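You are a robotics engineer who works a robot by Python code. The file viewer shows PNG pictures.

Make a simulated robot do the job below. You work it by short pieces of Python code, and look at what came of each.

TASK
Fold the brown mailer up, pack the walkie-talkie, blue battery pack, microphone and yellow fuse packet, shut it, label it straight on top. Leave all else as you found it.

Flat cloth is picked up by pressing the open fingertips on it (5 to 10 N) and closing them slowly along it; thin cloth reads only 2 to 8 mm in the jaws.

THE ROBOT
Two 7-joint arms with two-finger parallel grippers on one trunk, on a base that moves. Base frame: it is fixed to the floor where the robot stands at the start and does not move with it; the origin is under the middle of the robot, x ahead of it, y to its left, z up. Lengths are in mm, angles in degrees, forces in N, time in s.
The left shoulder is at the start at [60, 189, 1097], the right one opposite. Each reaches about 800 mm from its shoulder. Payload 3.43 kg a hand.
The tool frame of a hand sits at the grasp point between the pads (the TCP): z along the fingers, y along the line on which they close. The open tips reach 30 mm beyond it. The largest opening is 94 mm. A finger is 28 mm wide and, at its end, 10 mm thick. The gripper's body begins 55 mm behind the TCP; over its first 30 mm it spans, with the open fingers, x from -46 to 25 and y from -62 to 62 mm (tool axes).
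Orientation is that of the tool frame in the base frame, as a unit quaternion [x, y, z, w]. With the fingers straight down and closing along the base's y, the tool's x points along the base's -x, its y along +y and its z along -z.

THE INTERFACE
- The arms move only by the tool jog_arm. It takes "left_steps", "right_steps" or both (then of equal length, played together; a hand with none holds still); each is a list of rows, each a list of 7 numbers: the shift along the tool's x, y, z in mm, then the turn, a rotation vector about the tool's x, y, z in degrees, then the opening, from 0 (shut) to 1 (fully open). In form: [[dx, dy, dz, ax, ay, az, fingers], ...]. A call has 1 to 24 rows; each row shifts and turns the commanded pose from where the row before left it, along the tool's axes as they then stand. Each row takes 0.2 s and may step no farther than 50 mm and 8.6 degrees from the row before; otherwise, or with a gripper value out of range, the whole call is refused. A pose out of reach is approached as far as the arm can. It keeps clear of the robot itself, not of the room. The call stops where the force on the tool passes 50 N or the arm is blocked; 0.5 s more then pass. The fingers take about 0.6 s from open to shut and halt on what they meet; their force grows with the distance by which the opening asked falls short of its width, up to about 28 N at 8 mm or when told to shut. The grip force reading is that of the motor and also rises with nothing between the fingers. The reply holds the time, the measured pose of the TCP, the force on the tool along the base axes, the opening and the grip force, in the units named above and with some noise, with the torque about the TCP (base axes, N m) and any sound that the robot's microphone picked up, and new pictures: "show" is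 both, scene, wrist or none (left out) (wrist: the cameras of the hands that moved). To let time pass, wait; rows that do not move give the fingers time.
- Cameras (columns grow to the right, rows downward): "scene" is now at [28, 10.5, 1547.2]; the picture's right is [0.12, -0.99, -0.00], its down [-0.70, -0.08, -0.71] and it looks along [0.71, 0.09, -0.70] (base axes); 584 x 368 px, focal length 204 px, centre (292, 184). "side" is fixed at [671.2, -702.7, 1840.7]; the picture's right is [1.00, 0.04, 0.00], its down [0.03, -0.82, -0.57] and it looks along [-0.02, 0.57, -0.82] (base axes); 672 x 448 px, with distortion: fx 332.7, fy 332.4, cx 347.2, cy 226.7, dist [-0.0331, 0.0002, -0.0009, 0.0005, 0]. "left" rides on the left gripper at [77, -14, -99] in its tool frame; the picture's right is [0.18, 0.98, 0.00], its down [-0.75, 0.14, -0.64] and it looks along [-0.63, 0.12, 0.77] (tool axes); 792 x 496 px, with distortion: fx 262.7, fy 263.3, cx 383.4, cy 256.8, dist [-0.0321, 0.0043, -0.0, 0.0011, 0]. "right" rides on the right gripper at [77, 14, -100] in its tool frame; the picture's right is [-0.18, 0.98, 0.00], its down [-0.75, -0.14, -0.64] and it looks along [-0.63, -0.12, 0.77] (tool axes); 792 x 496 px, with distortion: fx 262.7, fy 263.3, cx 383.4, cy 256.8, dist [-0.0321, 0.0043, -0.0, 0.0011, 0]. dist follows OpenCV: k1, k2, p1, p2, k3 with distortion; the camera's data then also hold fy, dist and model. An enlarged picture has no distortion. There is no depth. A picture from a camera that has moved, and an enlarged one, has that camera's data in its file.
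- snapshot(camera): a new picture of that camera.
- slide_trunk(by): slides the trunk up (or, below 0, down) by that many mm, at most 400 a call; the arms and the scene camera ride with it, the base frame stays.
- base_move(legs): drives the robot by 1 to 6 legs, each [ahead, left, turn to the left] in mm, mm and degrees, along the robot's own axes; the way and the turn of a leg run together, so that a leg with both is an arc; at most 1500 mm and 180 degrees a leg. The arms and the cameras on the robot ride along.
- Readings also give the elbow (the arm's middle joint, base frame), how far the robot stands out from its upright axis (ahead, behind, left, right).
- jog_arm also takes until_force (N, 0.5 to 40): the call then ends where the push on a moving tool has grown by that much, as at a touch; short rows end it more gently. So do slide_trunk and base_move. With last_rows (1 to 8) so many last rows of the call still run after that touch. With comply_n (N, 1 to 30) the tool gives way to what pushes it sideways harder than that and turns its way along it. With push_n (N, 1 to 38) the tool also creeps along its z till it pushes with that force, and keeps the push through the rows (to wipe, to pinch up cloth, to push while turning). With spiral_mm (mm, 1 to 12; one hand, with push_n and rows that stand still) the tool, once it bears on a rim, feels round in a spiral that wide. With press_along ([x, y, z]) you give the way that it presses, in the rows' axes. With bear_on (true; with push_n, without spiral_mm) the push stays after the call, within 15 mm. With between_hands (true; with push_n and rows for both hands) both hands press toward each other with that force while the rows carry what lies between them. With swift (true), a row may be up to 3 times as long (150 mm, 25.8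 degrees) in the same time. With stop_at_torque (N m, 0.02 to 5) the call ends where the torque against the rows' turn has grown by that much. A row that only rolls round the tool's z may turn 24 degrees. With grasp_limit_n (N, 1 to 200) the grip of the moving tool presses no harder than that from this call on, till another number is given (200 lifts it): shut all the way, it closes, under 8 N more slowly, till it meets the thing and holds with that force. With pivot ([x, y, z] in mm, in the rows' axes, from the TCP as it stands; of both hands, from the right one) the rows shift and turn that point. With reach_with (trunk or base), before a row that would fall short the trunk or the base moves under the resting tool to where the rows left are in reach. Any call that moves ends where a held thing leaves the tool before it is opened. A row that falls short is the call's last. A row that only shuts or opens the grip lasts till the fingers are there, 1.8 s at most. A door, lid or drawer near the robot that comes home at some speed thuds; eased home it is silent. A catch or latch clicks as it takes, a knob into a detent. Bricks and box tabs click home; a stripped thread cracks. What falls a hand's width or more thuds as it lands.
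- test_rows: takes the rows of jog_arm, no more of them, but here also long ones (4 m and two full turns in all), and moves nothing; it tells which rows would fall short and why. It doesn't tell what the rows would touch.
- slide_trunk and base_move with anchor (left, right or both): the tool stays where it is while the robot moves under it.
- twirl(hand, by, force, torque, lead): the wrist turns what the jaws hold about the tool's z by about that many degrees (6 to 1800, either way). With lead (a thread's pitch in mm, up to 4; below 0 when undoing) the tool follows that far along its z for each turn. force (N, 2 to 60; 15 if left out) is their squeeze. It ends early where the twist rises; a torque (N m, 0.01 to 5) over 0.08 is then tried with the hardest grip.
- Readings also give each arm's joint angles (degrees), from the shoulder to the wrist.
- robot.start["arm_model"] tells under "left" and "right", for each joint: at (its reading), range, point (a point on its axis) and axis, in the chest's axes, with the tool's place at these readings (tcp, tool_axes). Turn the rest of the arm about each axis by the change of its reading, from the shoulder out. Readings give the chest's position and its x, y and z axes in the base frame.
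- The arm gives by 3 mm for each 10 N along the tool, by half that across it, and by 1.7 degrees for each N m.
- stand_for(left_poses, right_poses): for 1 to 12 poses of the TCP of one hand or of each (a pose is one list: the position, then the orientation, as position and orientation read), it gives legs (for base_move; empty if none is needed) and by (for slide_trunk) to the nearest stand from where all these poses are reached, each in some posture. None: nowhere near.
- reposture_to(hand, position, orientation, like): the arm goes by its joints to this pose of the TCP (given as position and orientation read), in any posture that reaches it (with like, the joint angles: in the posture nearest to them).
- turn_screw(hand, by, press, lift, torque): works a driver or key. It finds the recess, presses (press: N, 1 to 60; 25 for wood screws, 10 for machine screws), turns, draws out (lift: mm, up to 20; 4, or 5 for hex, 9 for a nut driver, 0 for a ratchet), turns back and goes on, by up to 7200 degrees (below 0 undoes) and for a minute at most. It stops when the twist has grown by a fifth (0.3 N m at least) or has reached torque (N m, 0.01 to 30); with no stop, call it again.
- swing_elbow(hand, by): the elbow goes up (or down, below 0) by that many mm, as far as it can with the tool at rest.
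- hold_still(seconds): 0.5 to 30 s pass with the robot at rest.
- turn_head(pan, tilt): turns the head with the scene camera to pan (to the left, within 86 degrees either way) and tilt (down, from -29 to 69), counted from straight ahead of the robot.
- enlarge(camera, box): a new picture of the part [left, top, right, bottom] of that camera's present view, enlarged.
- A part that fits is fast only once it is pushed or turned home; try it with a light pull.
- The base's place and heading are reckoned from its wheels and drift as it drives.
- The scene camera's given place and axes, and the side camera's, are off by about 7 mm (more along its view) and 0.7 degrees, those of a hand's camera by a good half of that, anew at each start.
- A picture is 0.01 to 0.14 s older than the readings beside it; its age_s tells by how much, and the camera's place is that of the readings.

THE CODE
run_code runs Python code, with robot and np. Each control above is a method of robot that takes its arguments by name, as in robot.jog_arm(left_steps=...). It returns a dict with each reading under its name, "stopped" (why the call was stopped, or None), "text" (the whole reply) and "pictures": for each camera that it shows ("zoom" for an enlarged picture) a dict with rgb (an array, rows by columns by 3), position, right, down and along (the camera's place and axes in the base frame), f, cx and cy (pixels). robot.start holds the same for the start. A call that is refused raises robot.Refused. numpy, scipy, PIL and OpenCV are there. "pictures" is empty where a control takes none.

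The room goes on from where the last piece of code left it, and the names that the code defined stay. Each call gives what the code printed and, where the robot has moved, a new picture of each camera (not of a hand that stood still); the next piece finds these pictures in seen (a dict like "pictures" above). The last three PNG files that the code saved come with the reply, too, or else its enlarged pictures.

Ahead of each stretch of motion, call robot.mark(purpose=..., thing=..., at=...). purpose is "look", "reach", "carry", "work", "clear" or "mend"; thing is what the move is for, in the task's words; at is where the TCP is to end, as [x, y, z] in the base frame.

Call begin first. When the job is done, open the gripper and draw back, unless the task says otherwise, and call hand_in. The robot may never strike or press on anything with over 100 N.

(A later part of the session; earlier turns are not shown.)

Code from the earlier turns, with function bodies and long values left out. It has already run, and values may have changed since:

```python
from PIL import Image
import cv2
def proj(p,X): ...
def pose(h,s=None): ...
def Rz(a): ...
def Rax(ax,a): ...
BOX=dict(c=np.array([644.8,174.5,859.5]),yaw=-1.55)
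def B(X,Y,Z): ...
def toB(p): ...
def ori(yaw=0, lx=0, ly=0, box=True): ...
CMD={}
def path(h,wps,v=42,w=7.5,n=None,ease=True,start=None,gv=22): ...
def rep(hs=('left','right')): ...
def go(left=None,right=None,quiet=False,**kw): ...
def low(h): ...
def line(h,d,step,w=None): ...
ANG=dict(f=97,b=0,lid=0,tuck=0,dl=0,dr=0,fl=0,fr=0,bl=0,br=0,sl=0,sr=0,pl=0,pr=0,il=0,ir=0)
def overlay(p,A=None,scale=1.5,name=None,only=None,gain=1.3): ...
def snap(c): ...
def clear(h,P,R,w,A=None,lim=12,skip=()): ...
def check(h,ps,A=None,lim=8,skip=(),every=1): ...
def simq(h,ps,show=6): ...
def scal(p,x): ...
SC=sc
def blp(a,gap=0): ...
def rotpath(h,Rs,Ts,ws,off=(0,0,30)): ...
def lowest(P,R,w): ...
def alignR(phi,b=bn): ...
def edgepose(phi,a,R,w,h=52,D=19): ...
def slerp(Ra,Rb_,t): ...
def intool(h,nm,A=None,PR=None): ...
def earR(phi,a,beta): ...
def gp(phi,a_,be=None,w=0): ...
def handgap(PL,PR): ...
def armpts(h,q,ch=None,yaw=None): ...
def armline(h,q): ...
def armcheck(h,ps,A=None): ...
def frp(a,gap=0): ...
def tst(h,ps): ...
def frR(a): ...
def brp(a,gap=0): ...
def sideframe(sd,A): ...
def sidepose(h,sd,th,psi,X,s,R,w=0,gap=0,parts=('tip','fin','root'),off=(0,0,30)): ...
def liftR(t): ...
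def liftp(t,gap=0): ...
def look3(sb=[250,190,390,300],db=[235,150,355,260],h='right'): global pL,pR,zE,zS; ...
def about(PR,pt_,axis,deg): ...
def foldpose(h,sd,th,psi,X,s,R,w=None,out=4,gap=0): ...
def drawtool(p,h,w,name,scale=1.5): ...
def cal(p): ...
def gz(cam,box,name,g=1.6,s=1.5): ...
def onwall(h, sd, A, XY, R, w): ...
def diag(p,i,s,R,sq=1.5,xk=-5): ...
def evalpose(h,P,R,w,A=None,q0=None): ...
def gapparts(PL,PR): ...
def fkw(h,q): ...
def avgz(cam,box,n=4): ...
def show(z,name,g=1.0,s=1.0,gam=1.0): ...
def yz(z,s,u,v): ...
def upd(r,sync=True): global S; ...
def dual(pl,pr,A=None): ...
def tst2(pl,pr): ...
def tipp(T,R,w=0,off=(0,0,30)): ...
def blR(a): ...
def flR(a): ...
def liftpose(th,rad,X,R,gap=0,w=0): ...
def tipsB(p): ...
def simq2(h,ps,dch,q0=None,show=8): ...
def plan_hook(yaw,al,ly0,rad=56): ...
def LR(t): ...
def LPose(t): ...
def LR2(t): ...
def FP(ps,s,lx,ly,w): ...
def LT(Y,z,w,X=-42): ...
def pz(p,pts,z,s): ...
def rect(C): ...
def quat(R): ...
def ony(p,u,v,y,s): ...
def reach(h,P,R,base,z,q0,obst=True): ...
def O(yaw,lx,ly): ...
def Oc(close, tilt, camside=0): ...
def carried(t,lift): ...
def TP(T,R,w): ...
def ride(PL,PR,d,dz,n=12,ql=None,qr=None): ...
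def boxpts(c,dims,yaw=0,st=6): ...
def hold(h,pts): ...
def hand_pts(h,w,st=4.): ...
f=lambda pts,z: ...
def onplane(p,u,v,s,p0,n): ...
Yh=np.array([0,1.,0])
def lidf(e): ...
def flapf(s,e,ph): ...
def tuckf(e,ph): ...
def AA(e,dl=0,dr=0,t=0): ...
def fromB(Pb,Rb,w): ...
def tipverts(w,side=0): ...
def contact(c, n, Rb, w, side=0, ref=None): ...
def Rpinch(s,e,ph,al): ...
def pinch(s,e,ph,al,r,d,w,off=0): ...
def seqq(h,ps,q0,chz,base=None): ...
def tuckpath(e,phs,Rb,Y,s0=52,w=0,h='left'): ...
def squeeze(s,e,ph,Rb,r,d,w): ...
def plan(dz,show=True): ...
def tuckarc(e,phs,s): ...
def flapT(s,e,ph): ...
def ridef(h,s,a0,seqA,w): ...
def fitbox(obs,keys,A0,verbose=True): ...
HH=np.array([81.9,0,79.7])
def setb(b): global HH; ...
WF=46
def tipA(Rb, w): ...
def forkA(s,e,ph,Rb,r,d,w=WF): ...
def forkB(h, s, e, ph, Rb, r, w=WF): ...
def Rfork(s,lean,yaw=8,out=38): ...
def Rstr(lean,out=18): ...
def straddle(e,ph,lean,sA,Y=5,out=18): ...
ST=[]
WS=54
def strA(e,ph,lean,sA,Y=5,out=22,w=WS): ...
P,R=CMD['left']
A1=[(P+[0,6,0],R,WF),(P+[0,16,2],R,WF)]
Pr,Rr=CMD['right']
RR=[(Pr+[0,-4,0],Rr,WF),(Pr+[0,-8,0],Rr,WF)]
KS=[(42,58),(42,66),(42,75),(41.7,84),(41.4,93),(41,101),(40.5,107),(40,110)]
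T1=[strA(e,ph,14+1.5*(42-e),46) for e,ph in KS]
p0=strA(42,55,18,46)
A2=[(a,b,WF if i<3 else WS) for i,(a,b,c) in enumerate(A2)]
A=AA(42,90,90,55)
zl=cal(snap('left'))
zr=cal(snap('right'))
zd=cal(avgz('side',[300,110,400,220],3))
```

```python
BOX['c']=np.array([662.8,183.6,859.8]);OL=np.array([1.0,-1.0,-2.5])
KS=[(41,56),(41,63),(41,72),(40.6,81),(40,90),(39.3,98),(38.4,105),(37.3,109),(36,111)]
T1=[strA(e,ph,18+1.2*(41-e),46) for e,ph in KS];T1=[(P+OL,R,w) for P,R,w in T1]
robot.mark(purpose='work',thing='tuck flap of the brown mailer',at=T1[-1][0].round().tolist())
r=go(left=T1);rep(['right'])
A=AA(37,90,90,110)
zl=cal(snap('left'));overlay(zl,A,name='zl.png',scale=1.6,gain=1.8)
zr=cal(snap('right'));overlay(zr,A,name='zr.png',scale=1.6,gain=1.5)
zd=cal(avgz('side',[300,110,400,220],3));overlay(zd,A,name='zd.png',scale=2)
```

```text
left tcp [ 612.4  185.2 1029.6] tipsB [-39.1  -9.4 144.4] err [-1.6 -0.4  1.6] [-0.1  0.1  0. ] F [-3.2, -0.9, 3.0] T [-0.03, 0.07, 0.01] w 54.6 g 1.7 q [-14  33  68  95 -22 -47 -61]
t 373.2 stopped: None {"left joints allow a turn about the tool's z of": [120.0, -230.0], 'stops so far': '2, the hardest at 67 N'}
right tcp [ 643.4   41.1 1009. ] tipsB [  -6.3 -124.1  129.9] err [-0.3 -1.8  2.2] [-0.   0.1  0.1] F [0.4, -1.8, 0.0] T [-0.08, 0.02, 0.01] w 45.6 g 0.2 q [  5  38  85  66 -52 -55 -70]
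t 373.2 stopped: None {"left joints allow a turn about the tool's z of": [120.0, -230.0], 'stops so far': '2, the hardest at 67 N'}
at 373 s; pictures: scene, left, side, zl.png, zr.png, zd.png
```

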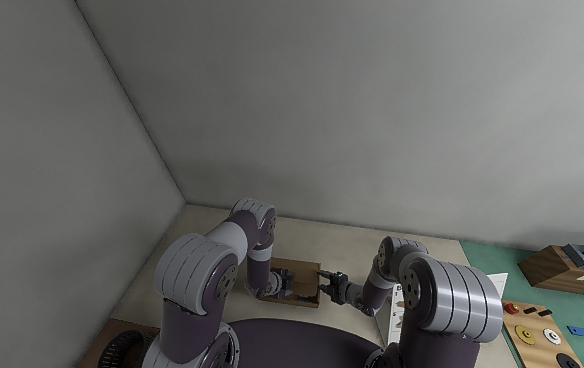

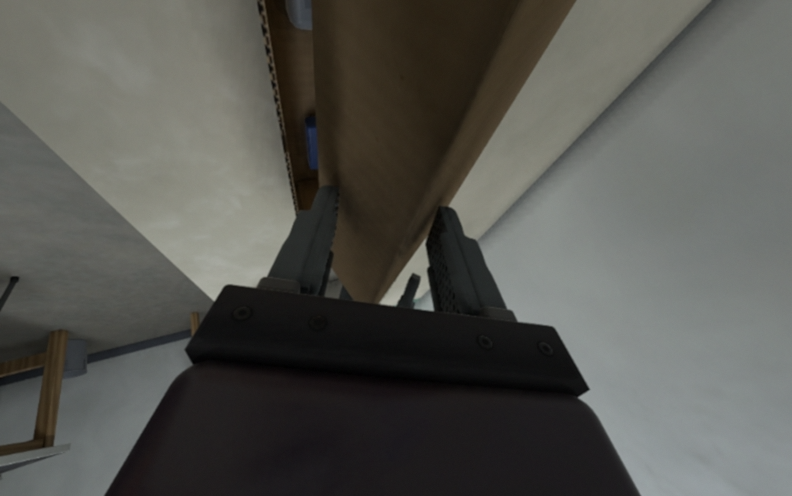

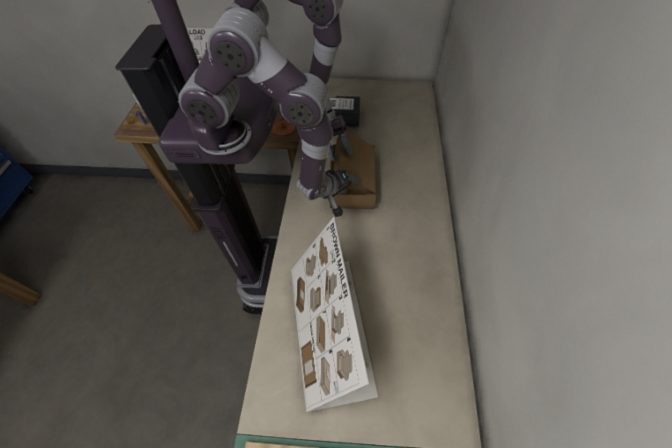

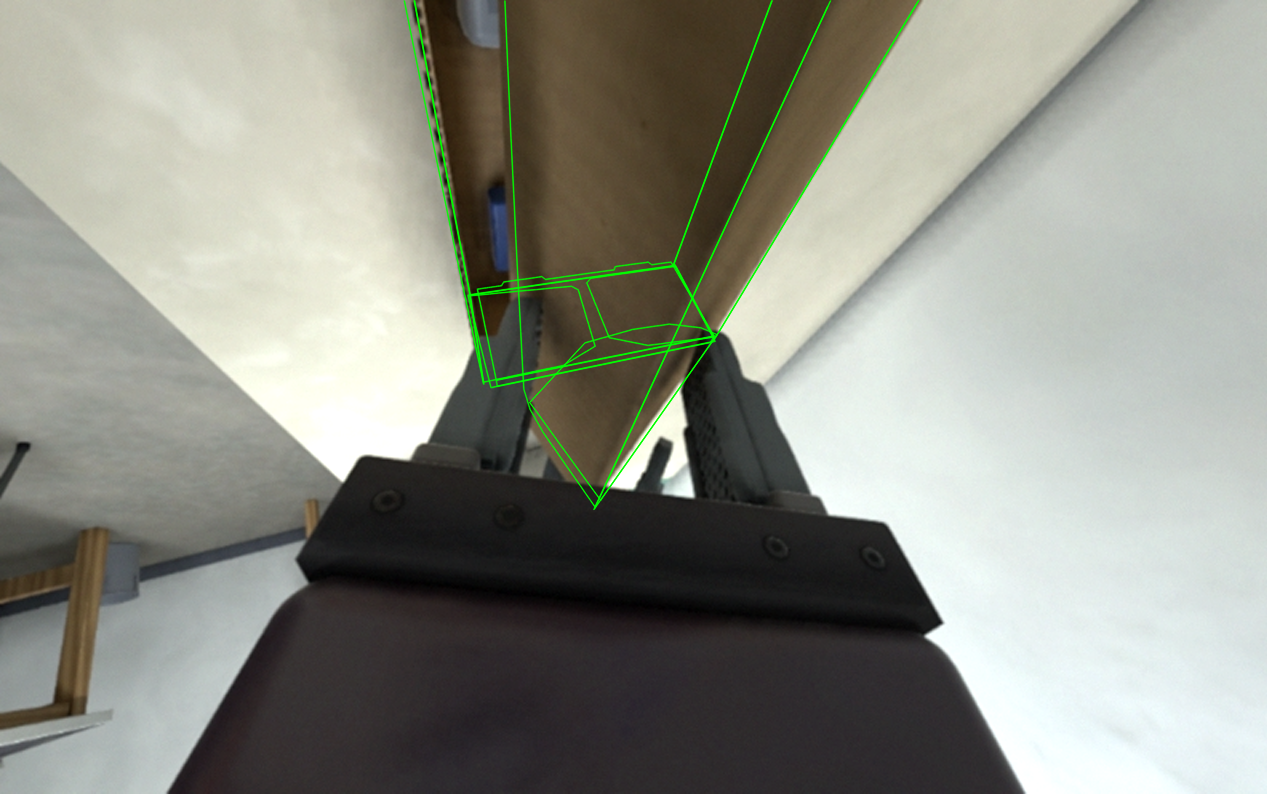

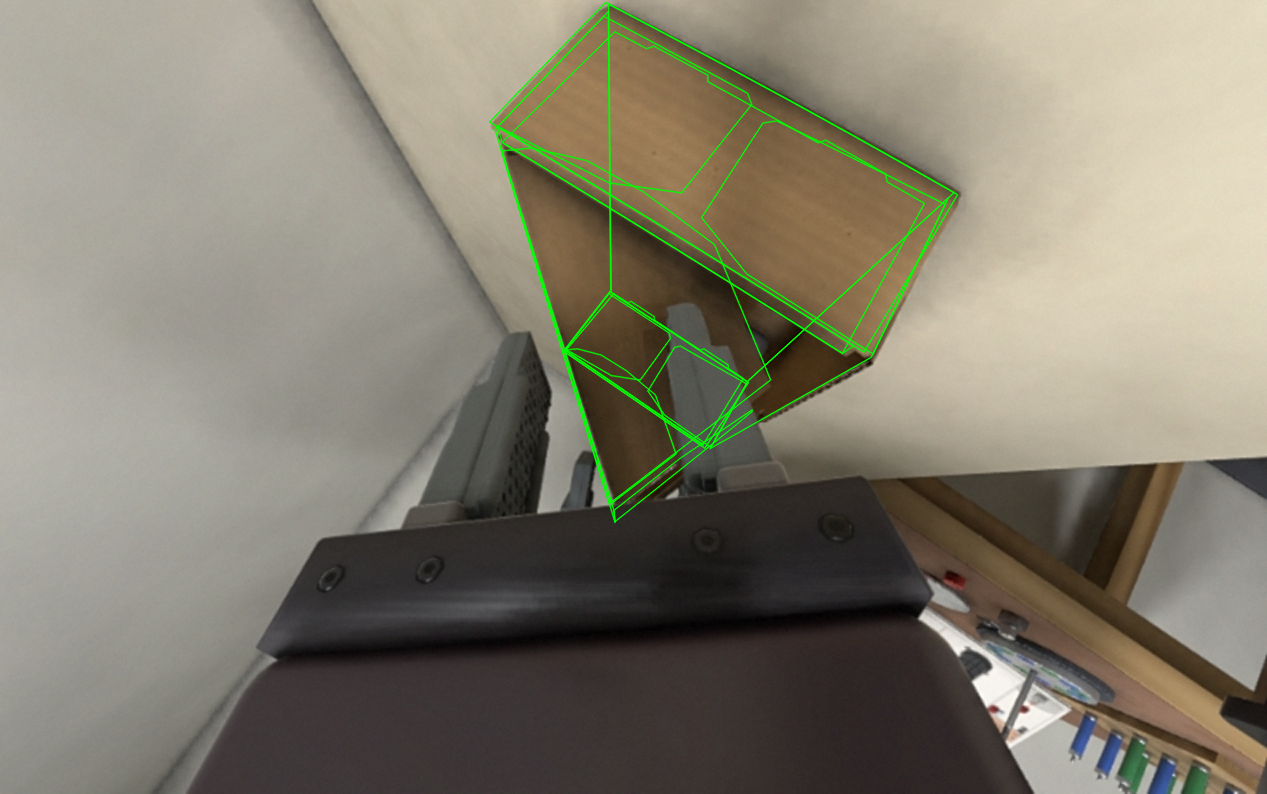

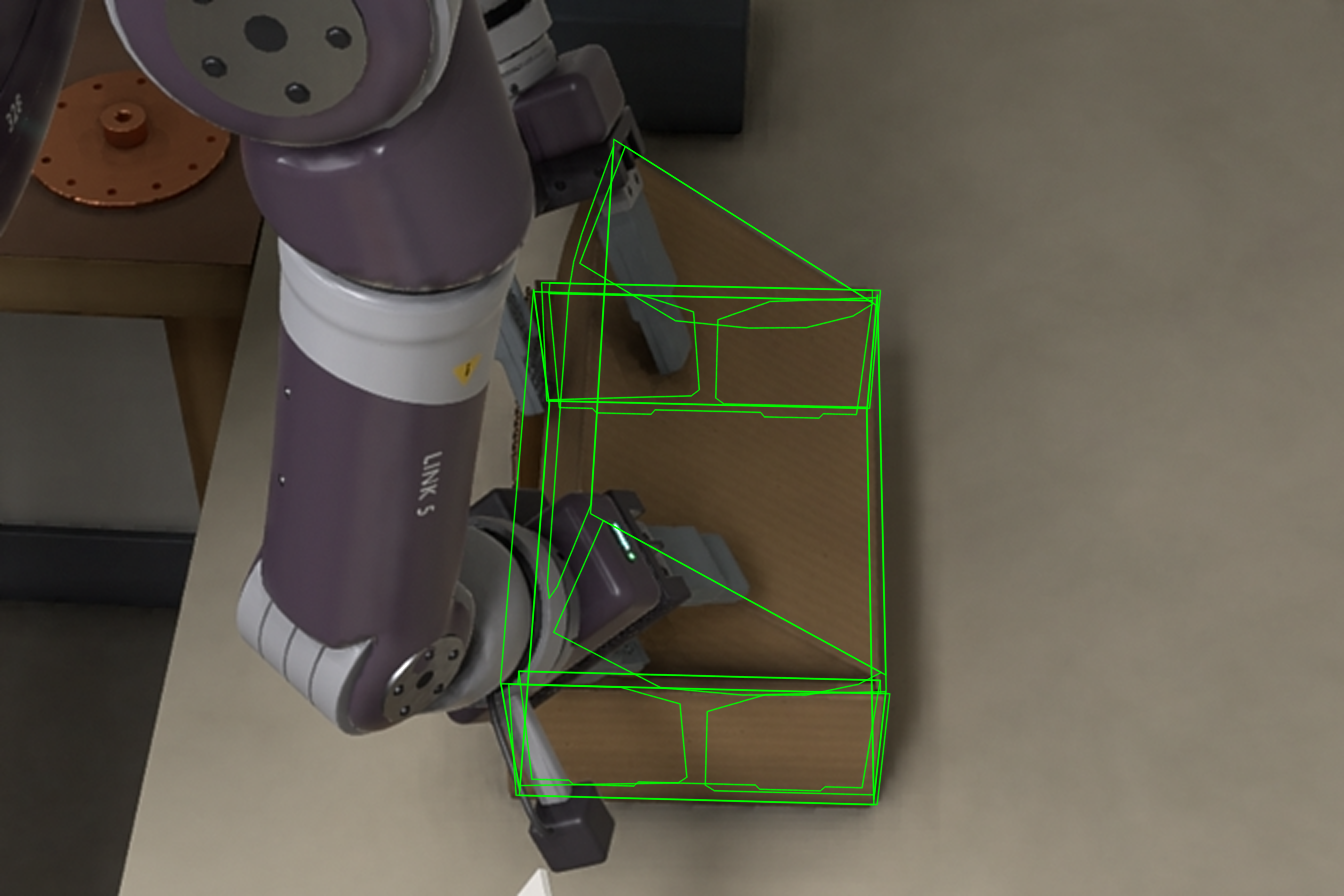

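```python
KS=[(34,112),(31,112),(28,112),(25,111.5),(22.5,111),(20.5,110.5),(19.5,110)]
T2=[strA(e,ph,18+1.2*min(41-e,5)+0.45*(36-e),46-0.25*(36-e)) for e,ph in KS];T2=[(P+OL,R,w) for P,R,w in T2]
for p,(e,ph) in zip(T2,KS): print(e,ph,clear('left',*p,AA(e,90,90,ph),lim=14))
RWT=TP(B(5,-170,200),ori(90,-25,-28),WF)
Rb_=path('right',[(CMD['right'][0]+[0,-22,12],CMD['right'][1],WF),RWT],n=7)
Rb_=[(a,b,WF if i<3 else 0) for i,(a,b,c) in enumerate(Rb_)]
check('right',Rb_,AA(36,90,90,108),lim=20);dual(T2,Rb_);simq('left',T2,3)
robot.mark(purpose='work',thing='lid of the brown mailer',at=T2[-1][0].round().tolist())
r=go(left=T2,right=Rb_)
A=AA(20.5,90,90,108)
zl=cal(snap('left'));overlay(zl,A,name='zl.png',scale=1.6,gain=1.8)
zr=cal(snap('right'));overlay(zr,A,name='zr.png',scale=1.6,gain=1.5)
zs=scal(avgz('scene',[250,245,335,320],4),SC);show(zs,'zs.png',1.6,2)
```

```text
34 112 {'lid': (0.6, 'tip+'), 'tuck': (-1.3, 'tip-')}
31 112 {'lid': (0.4, 'tip+'), 'tuck': (-1.4, 'tip-')}
28 112 {'lid': (0.1, 'tip+'), 'tuck': (-1.3, 'tip-')}
25 111.5 {'lid': (-0.3, 'tip+'), 'tuck': (-1.1, 'tip-')}
22.5 111 {'lid': (-0.7, 'tip+'), 'tuck': (-1.1, 'tip-')}
20.5 110.5 {'lid': (-1.1, 'tip+'), 'f': (11.0, 'tip-'), 'tuck': (-1.0, 'tip-')}
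19.5 110 {'lid': (-1.3, 'tip+'), 'f': (9.2, 'tip-'), 'tuck': (-1.0, 'tip-')}
right 7 rows; near: {'dr': (8.2, 'tip+', 0), 'lid': (14.5, 'tip-', 0)}
  arms, hands, L-lid, R-lid, R-sign [218.  99.  84. 151.  57.] [6 0 6 0 1]
    0 [-15  35  69  93 -21 -48 -62   0]
    3 [-16  40  73  88 -16 -55 -66   0]
    6 [-17  44  74  85 -14 -60 -67   0]
    max step [0.6 1.8 1.4 1.7 1.5 2.5 1.4] max err 0.0
left tcp [599.7 185.7 994.5] tipsB [-48.6  -9.  111. ] err [0.2 0.2 3.8] [-0.3 -0.1 -0.4] F [-4.1, -2.7, 4.5] T [-0.06, -0.09, -0.04] w 55.3 g 3.4 q [-17  43  75  86 -14 -60 -67]
right tcp [ 656.2   -0.6 1084.5] tipsB [   5.2 -171.3  200.8] err [ 0.1 -1.4  0.7] [ 0.2 -0.  -0.2] F [-1.0, 0.5, -0.5] T [0.01, -0.01, 0.04] w 0.0 g 22.0 q [  5  16  75  92 -48 -39 -42]
t 375.7 stopped: None {"left joints allow a turn about the tool's z of": [100.0, -240.0], "right joints allow a turn about the tool's z of": [230.0, -140.0], 'stops so far': '2, the hardest at 67 N'}
at 376 s; pictures: scene, right, left, side, zl.png, zr.png, zs.png
```

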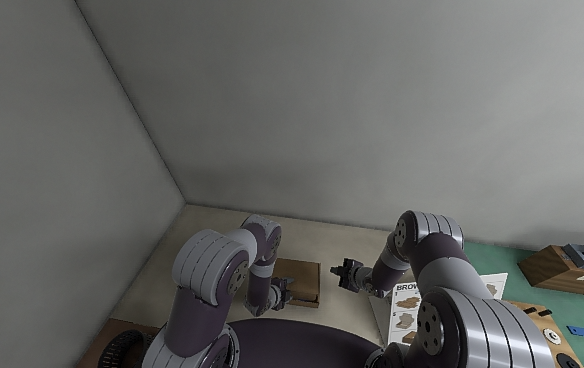

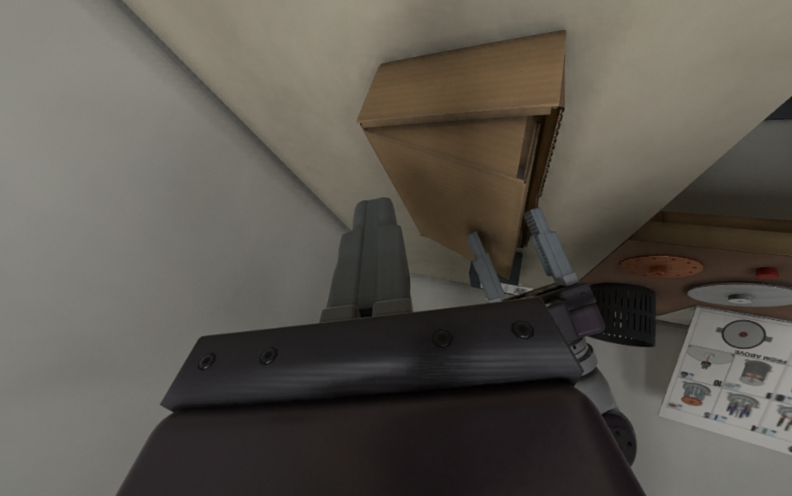

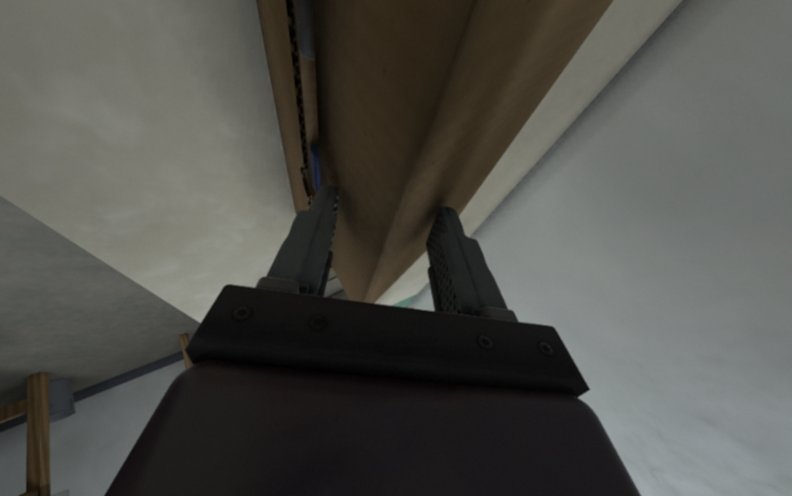

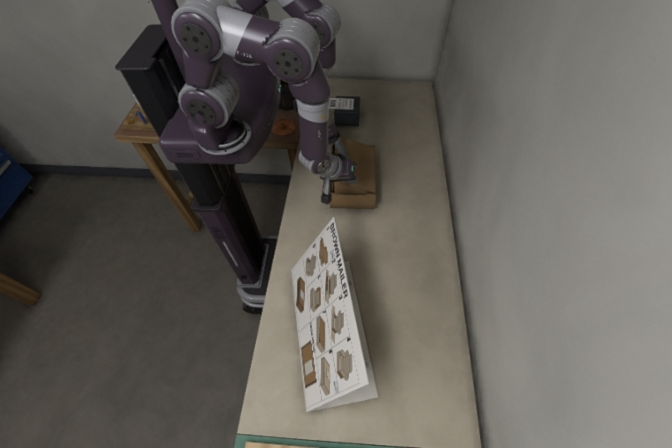

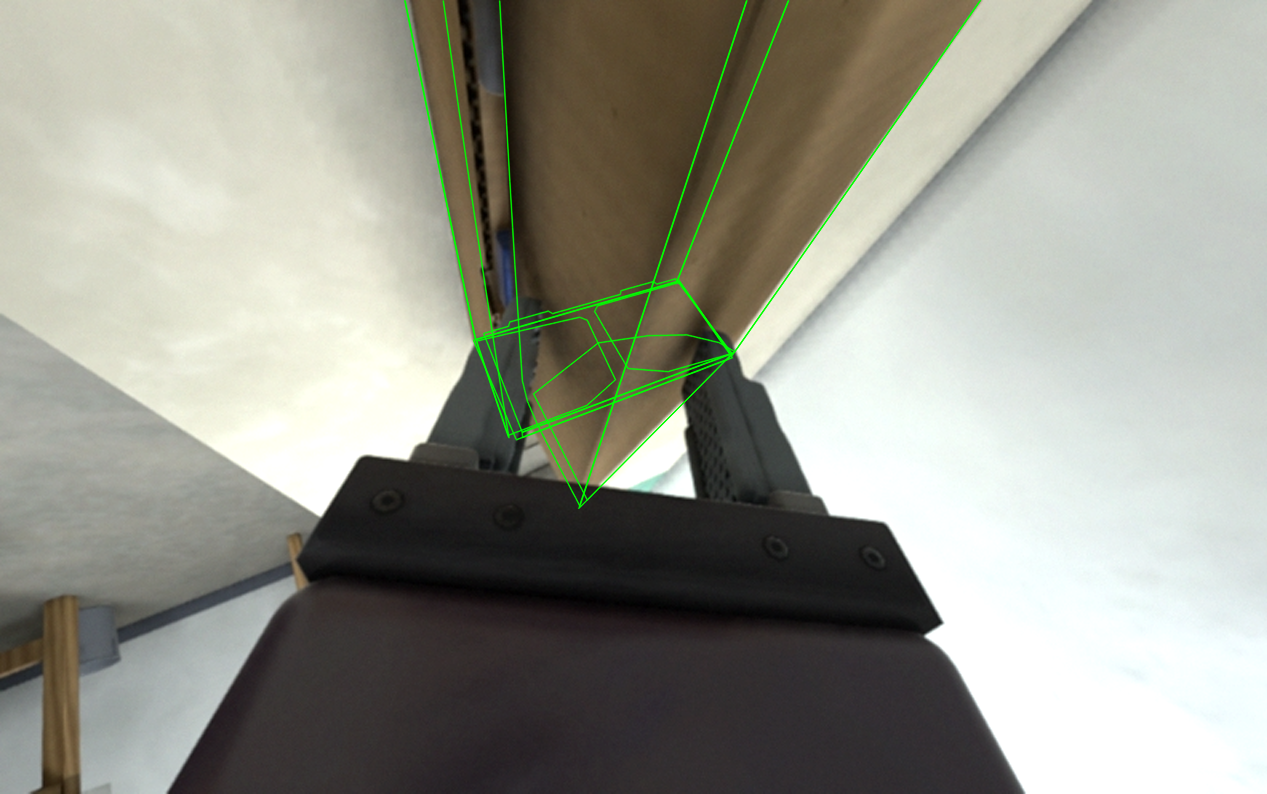

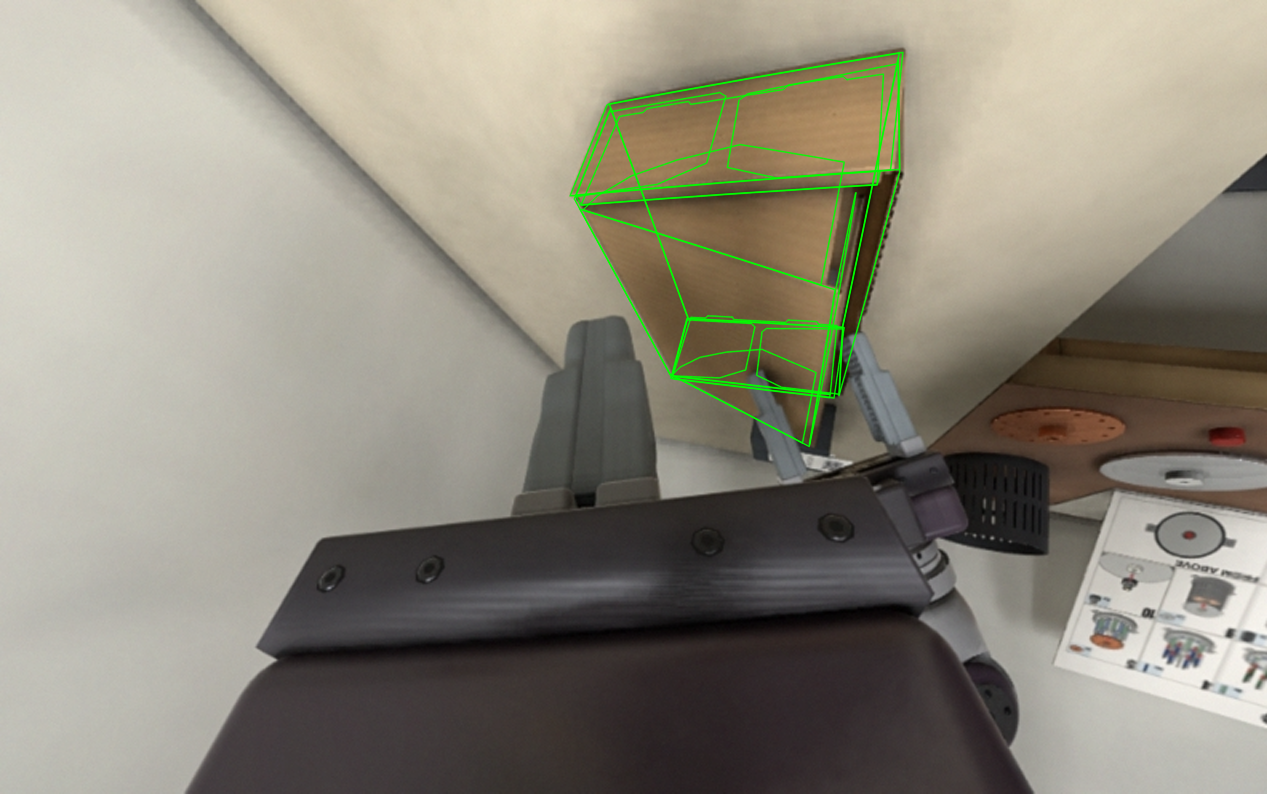

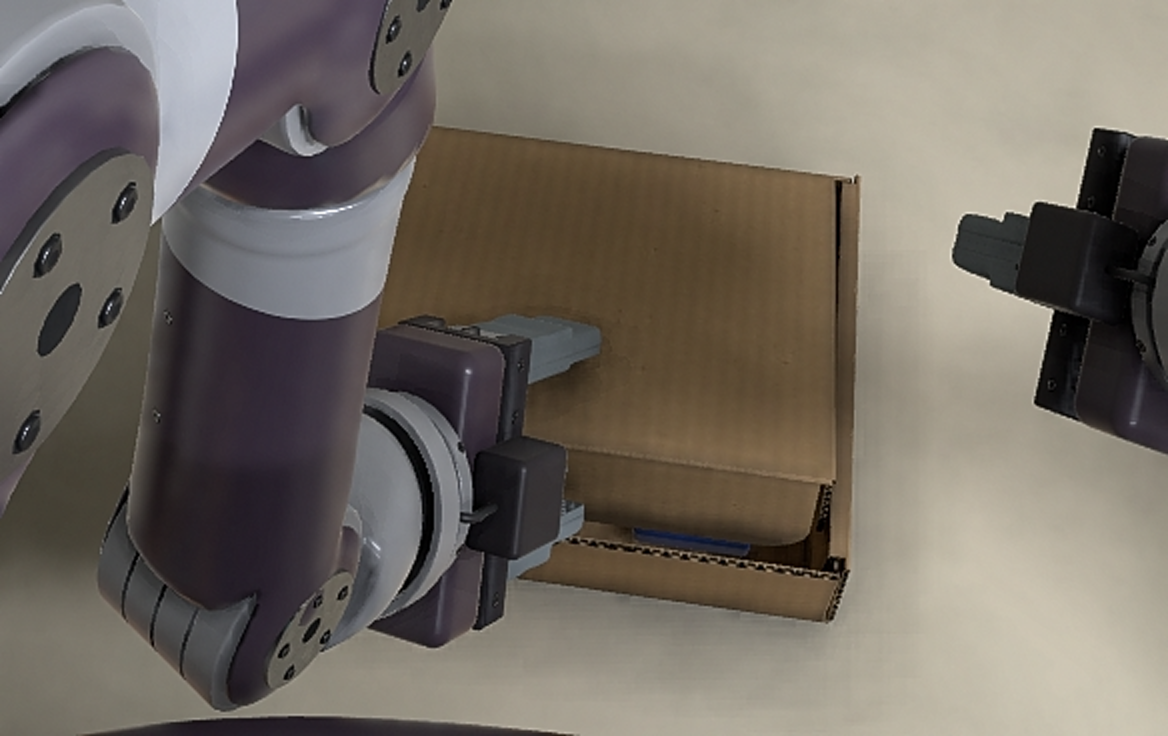

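```python
P,R=CMD['left'];Rb=Rz(-BOX['yaw'])@R;sideB=1 if Rb[0,1]>0 else -1
Pm,Rm_=pose('left');cB=toB(Pm+Rm_@np.array([14,sideB*55/2,30]));ur,ud=lidf(20.5);rB=(cB-HH)@ur;print(cB.round(1),rB,(cB-HH)@-ud)
def pushB(e,lean,w,r_):
    Rb=Rstr(lean,22);ur,ud=lidf(e);P,R,_=fromB(contact(HH+r_*ur+cB[1]*Yh,-ud,Rb,w,sideB,(14,sideB*w/2,30)),Rb,w);return (P+OL,R,w)
KS=[(20,28,66),(18.5,24,78),(16,20,88),(12,17,88),(8,15,88),(5,15,88)]
T3=[pushB(e,ln,w,rB) for e,ln,w in KS]
for p,(e,ln,w) in zip(T3,KS): print(e,clear('left',*p,AA(e,90,90,90+e*0.55),lim=14))
print(clear('left',*pushB(-2,15,88,rB),AA(-2,90,90,89),lim=30))
r=go(left=T3)
if not r['stopped']:
    r=go(left=line('left',(0,0,-18),4.5),until_force=9)
    if r['stopped']: CMD['right']=pose('right')
print(low('left'))
A=AA(0,90,90,90)
zr=cal(snap('right'));overlay(zr,A,name='zr.png',scale=1.6,gain=1.5)
zs=scal(avgz('scene',[250,250,335,325],4),SC);show(zs,'zs.png',1.6,2)
```

```text
[-22.4   3.9 120.9] 111.69938966983774 2.208552160111337
20 {'lid': (-1.0, 'tip+'), 'f': (2.2, 'tip-'), 'tuck': (2.6, 'tip-')}
18.5 {'lid': (-1.0, 'tip+'), 'f': (7.0, 'tip-')}
16 {'lid': (-0.9, 'tip+')}
12 {'lid': (-0.9, 'tip+')}
8 {'lid': (-1.0, 'tip+')}
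5 {'lid': (-1.3, 'tip+')}
{'lid': (-1.1, 'tip+'), 'f': (27.7, 'tip-')}
left tcp [583.4 185.1 970.3] tipsB [-72.1  -9.4  83.7] err [0.3 0.8 1.6] [-0.1 -0.2 -0.2] F [0.4, -0.9, 3.4] T [0.0, -0.16, -0.07] w 88.8 g 0.9 q [-15  46  67  86 -26 -43 -55]
t 377.3 stopped: None {"left joints allow a turn about the tool's z of": [130.0, -230.0], 'stops so far': '2, the hardest at 67 N'}
>>> 378.9 {'stopped in row 4 (left hand)': "the force on the tool changed by as much as was asked; the commanded pose now lies on the row's line, as far along as the tool got"}
left tcp [581.5 183.7 957.3] tipsB [-73.8 -10.8  70.8] err [0. 0. 0.] [0. 0. 0.] F [-0.7, 0.6, 0.4] T [0.01, -0.08, 0.01] w 88.7 g 0.8 q [-15  49  67  83 -26 -44 -56]
t 378.9 stopped: stopped in row 4 (left hand): the force on the tool changed by as much as was asked; the commanded pose now lies on the row's line, as far along as the tool got {"left joints allow a turn about the tool's z of": [120.0, -230.0], 'stops so far': '2, the hardest at 67 N', 'stopped in row 4 (left hand)': "the force on the tool changed by as much as was asked; the commanded pose now lies on the row's line, as far along as the tool got"}
910.7009692646344
at 379 s; pictures: scene, left, side, zr.png, zs.png
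```

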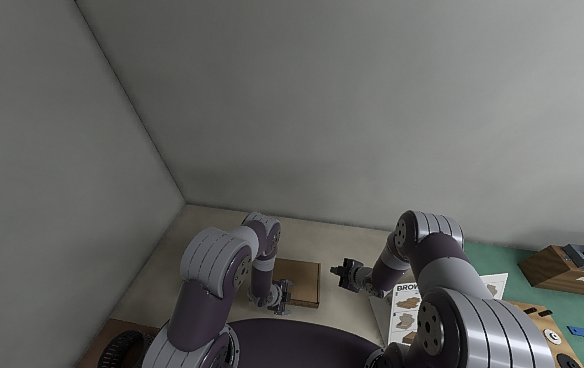

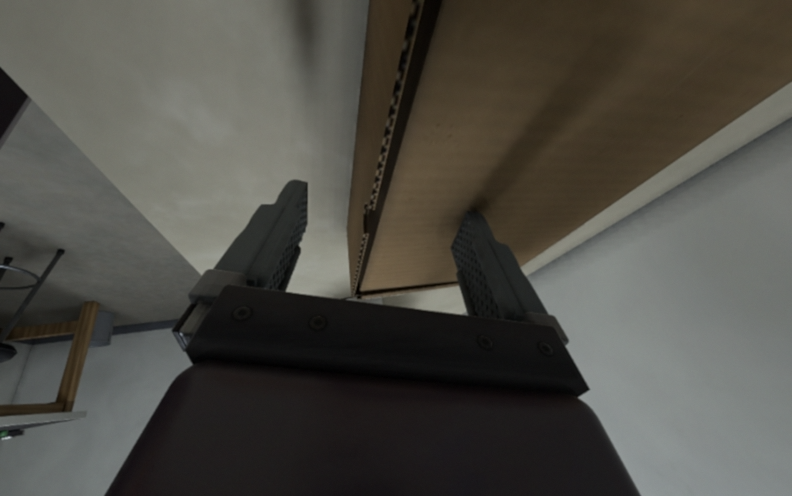

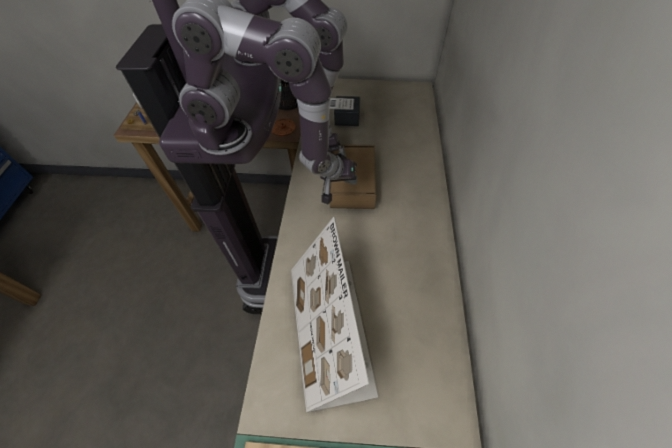

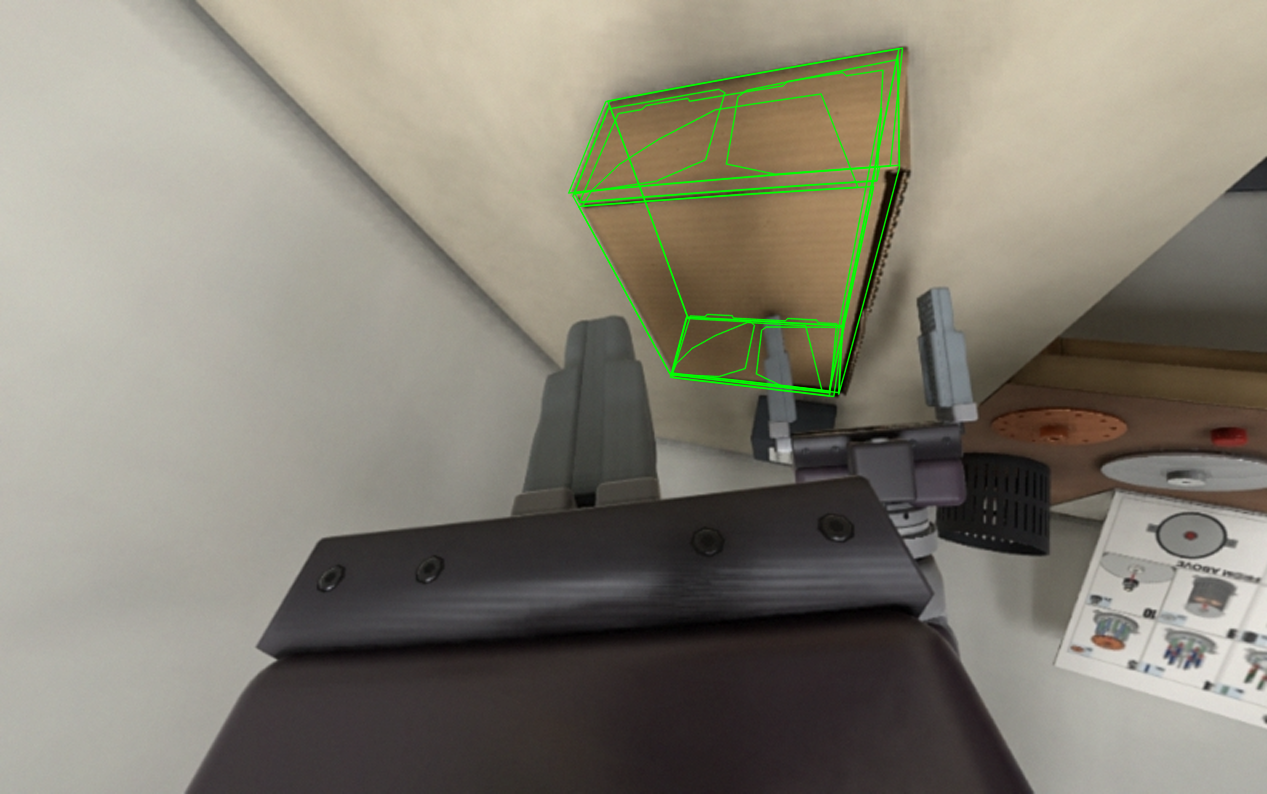

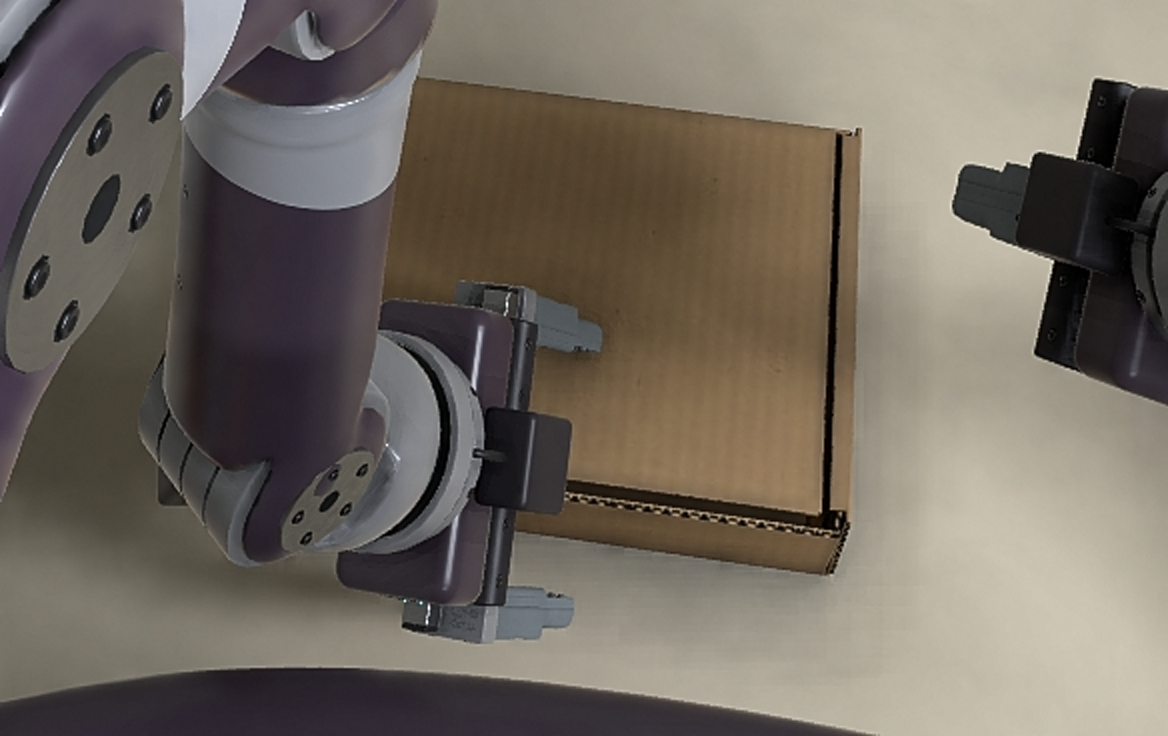

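```python
zr=cal(avgz('right',[340,10,600,260],4));show(zr,'zr.png',1.4,1.7)
zd=cal(avgz('side',[318,170,390,218],4));show(zd,'zd.png',1.6,2)
z3=cal(avgz('right',[515,15,595,135],4));show(z3,'z3.png',1.4,1.7)
```

```text
at 379 s; pictures: zr.png, zd.png, z3.png
```

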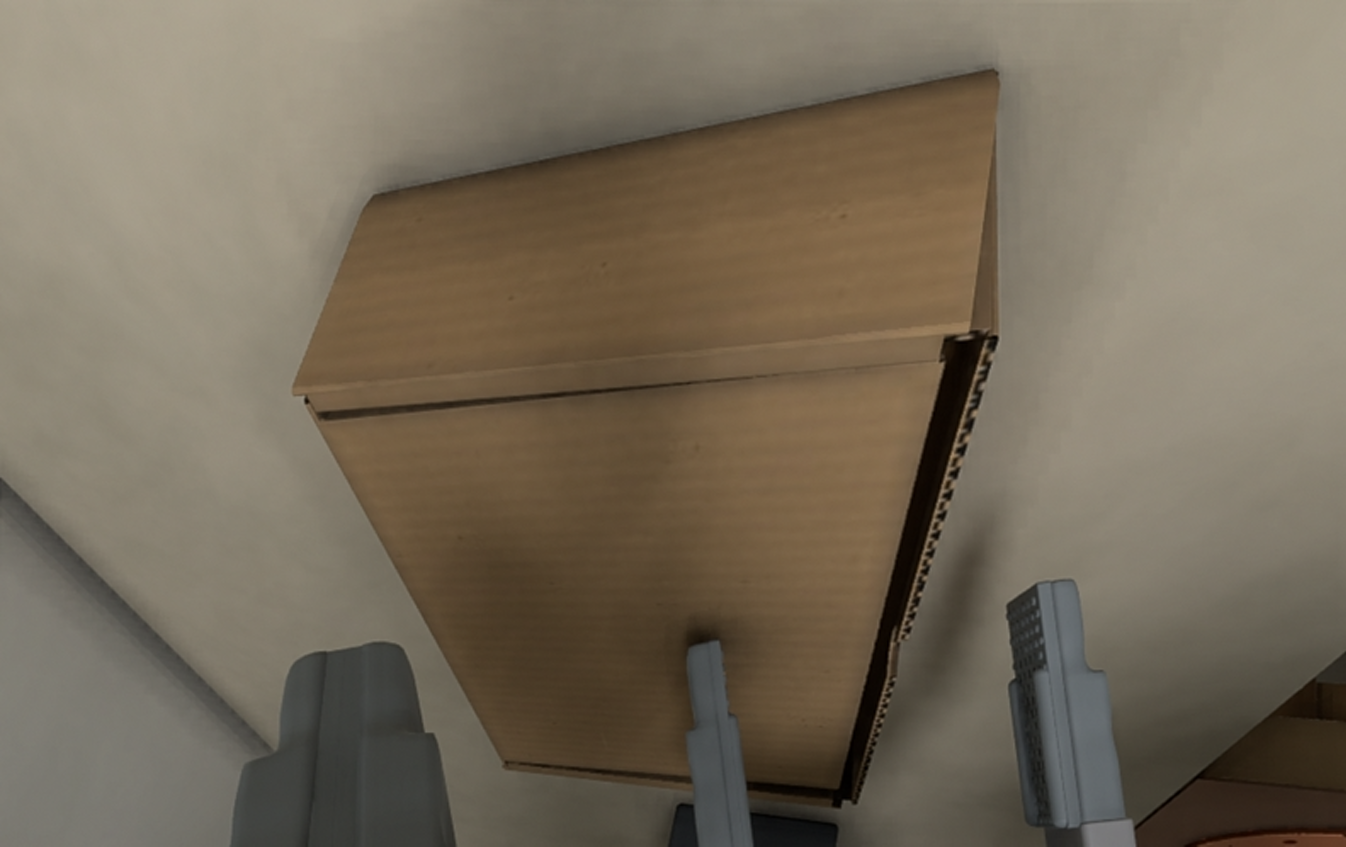

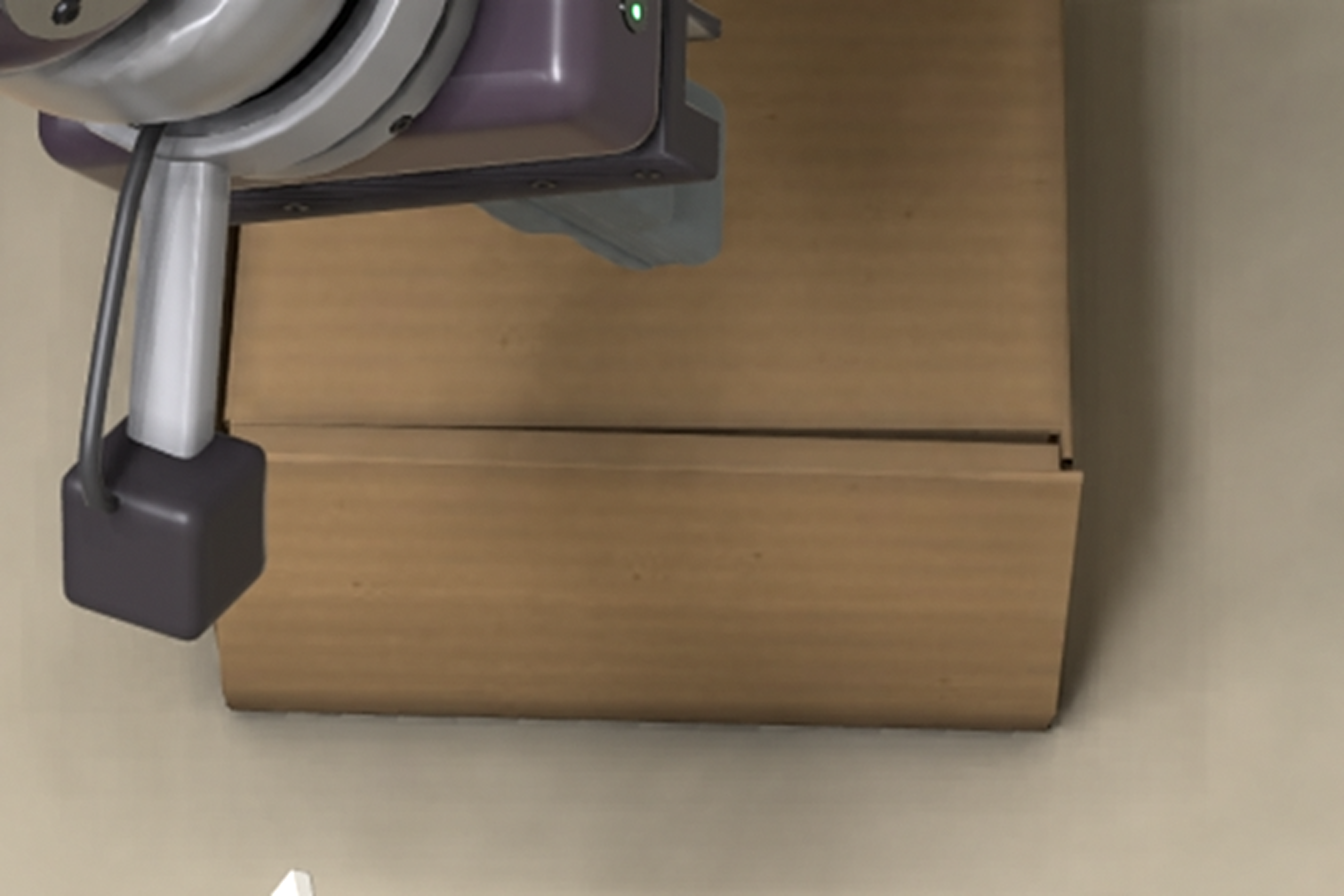

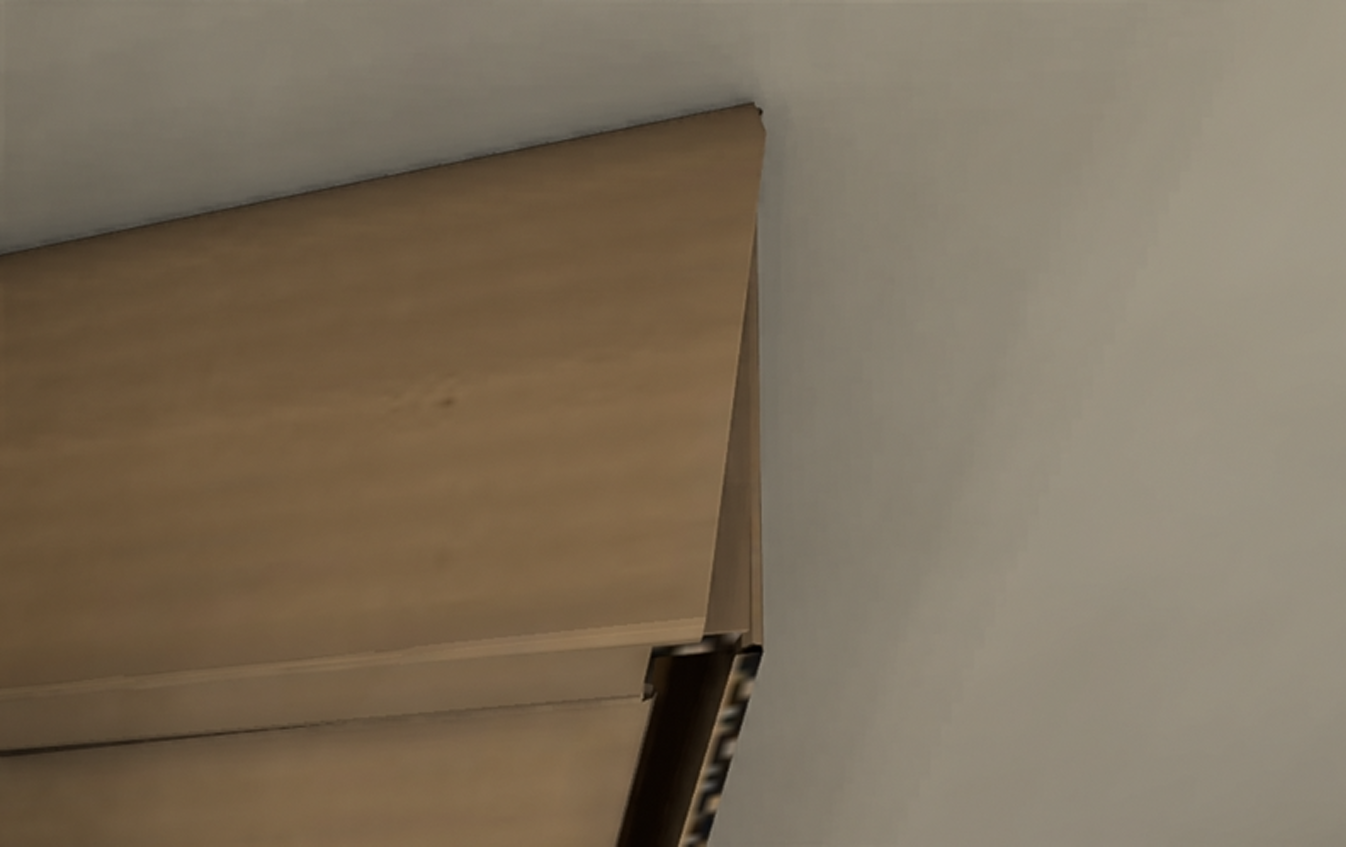

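```python
def signview(p,u0,u1,v0,v1,s,name,g=1.0):
    BL,TL_,TR_,BR=np.array([(466,-211,862),(614,-181,1127),(705,-589,1127),(562,-616,862)],float)
    ex=(BR-BL+TR_-TL_);ex/=np.linalg.norm(ex);ey=(TL_-BL+TR_-BR);ey-=ex*(ey@ex);ey/=np.linalg.norm(ey)
    jj,ii=np.meshgrid(np.arange(int((u1-u0)*s)),np.arange(int((v1-v0)*s)))
    X=BL+(u0+jj.reshape(-1,1)/s)*ex+(v1-ii.reshape(-1,1)/s)*ey
    uv=proj(p,X).reshape(*ii.shape,2).astype(np.float32)
    im=cv2.remap(p['rgb'].astype(np.float32),uv[...,0]-0.5,uv[...,1]-0.5,cv2.INTER_CUBIC);Image.fromarray(np.clip(im*g,0,255).astype(np.uint8)).save(name)
z=cal(avgz('side',[290,320,350,410],10));signview(z,200,425,0,200,5.5,'s1.png',1.15)
z=cal(avgz('side',[285,235,350,335],10));signview(z,0,225,0,200,5.5,'s2.png',1.15)
z=cal(avgz('side',[215,60,375,150],4));show(z,'s3.png',1.7,2)
```

```text
at 379 s; pictures: s1.png, s2.png, s3.png
```

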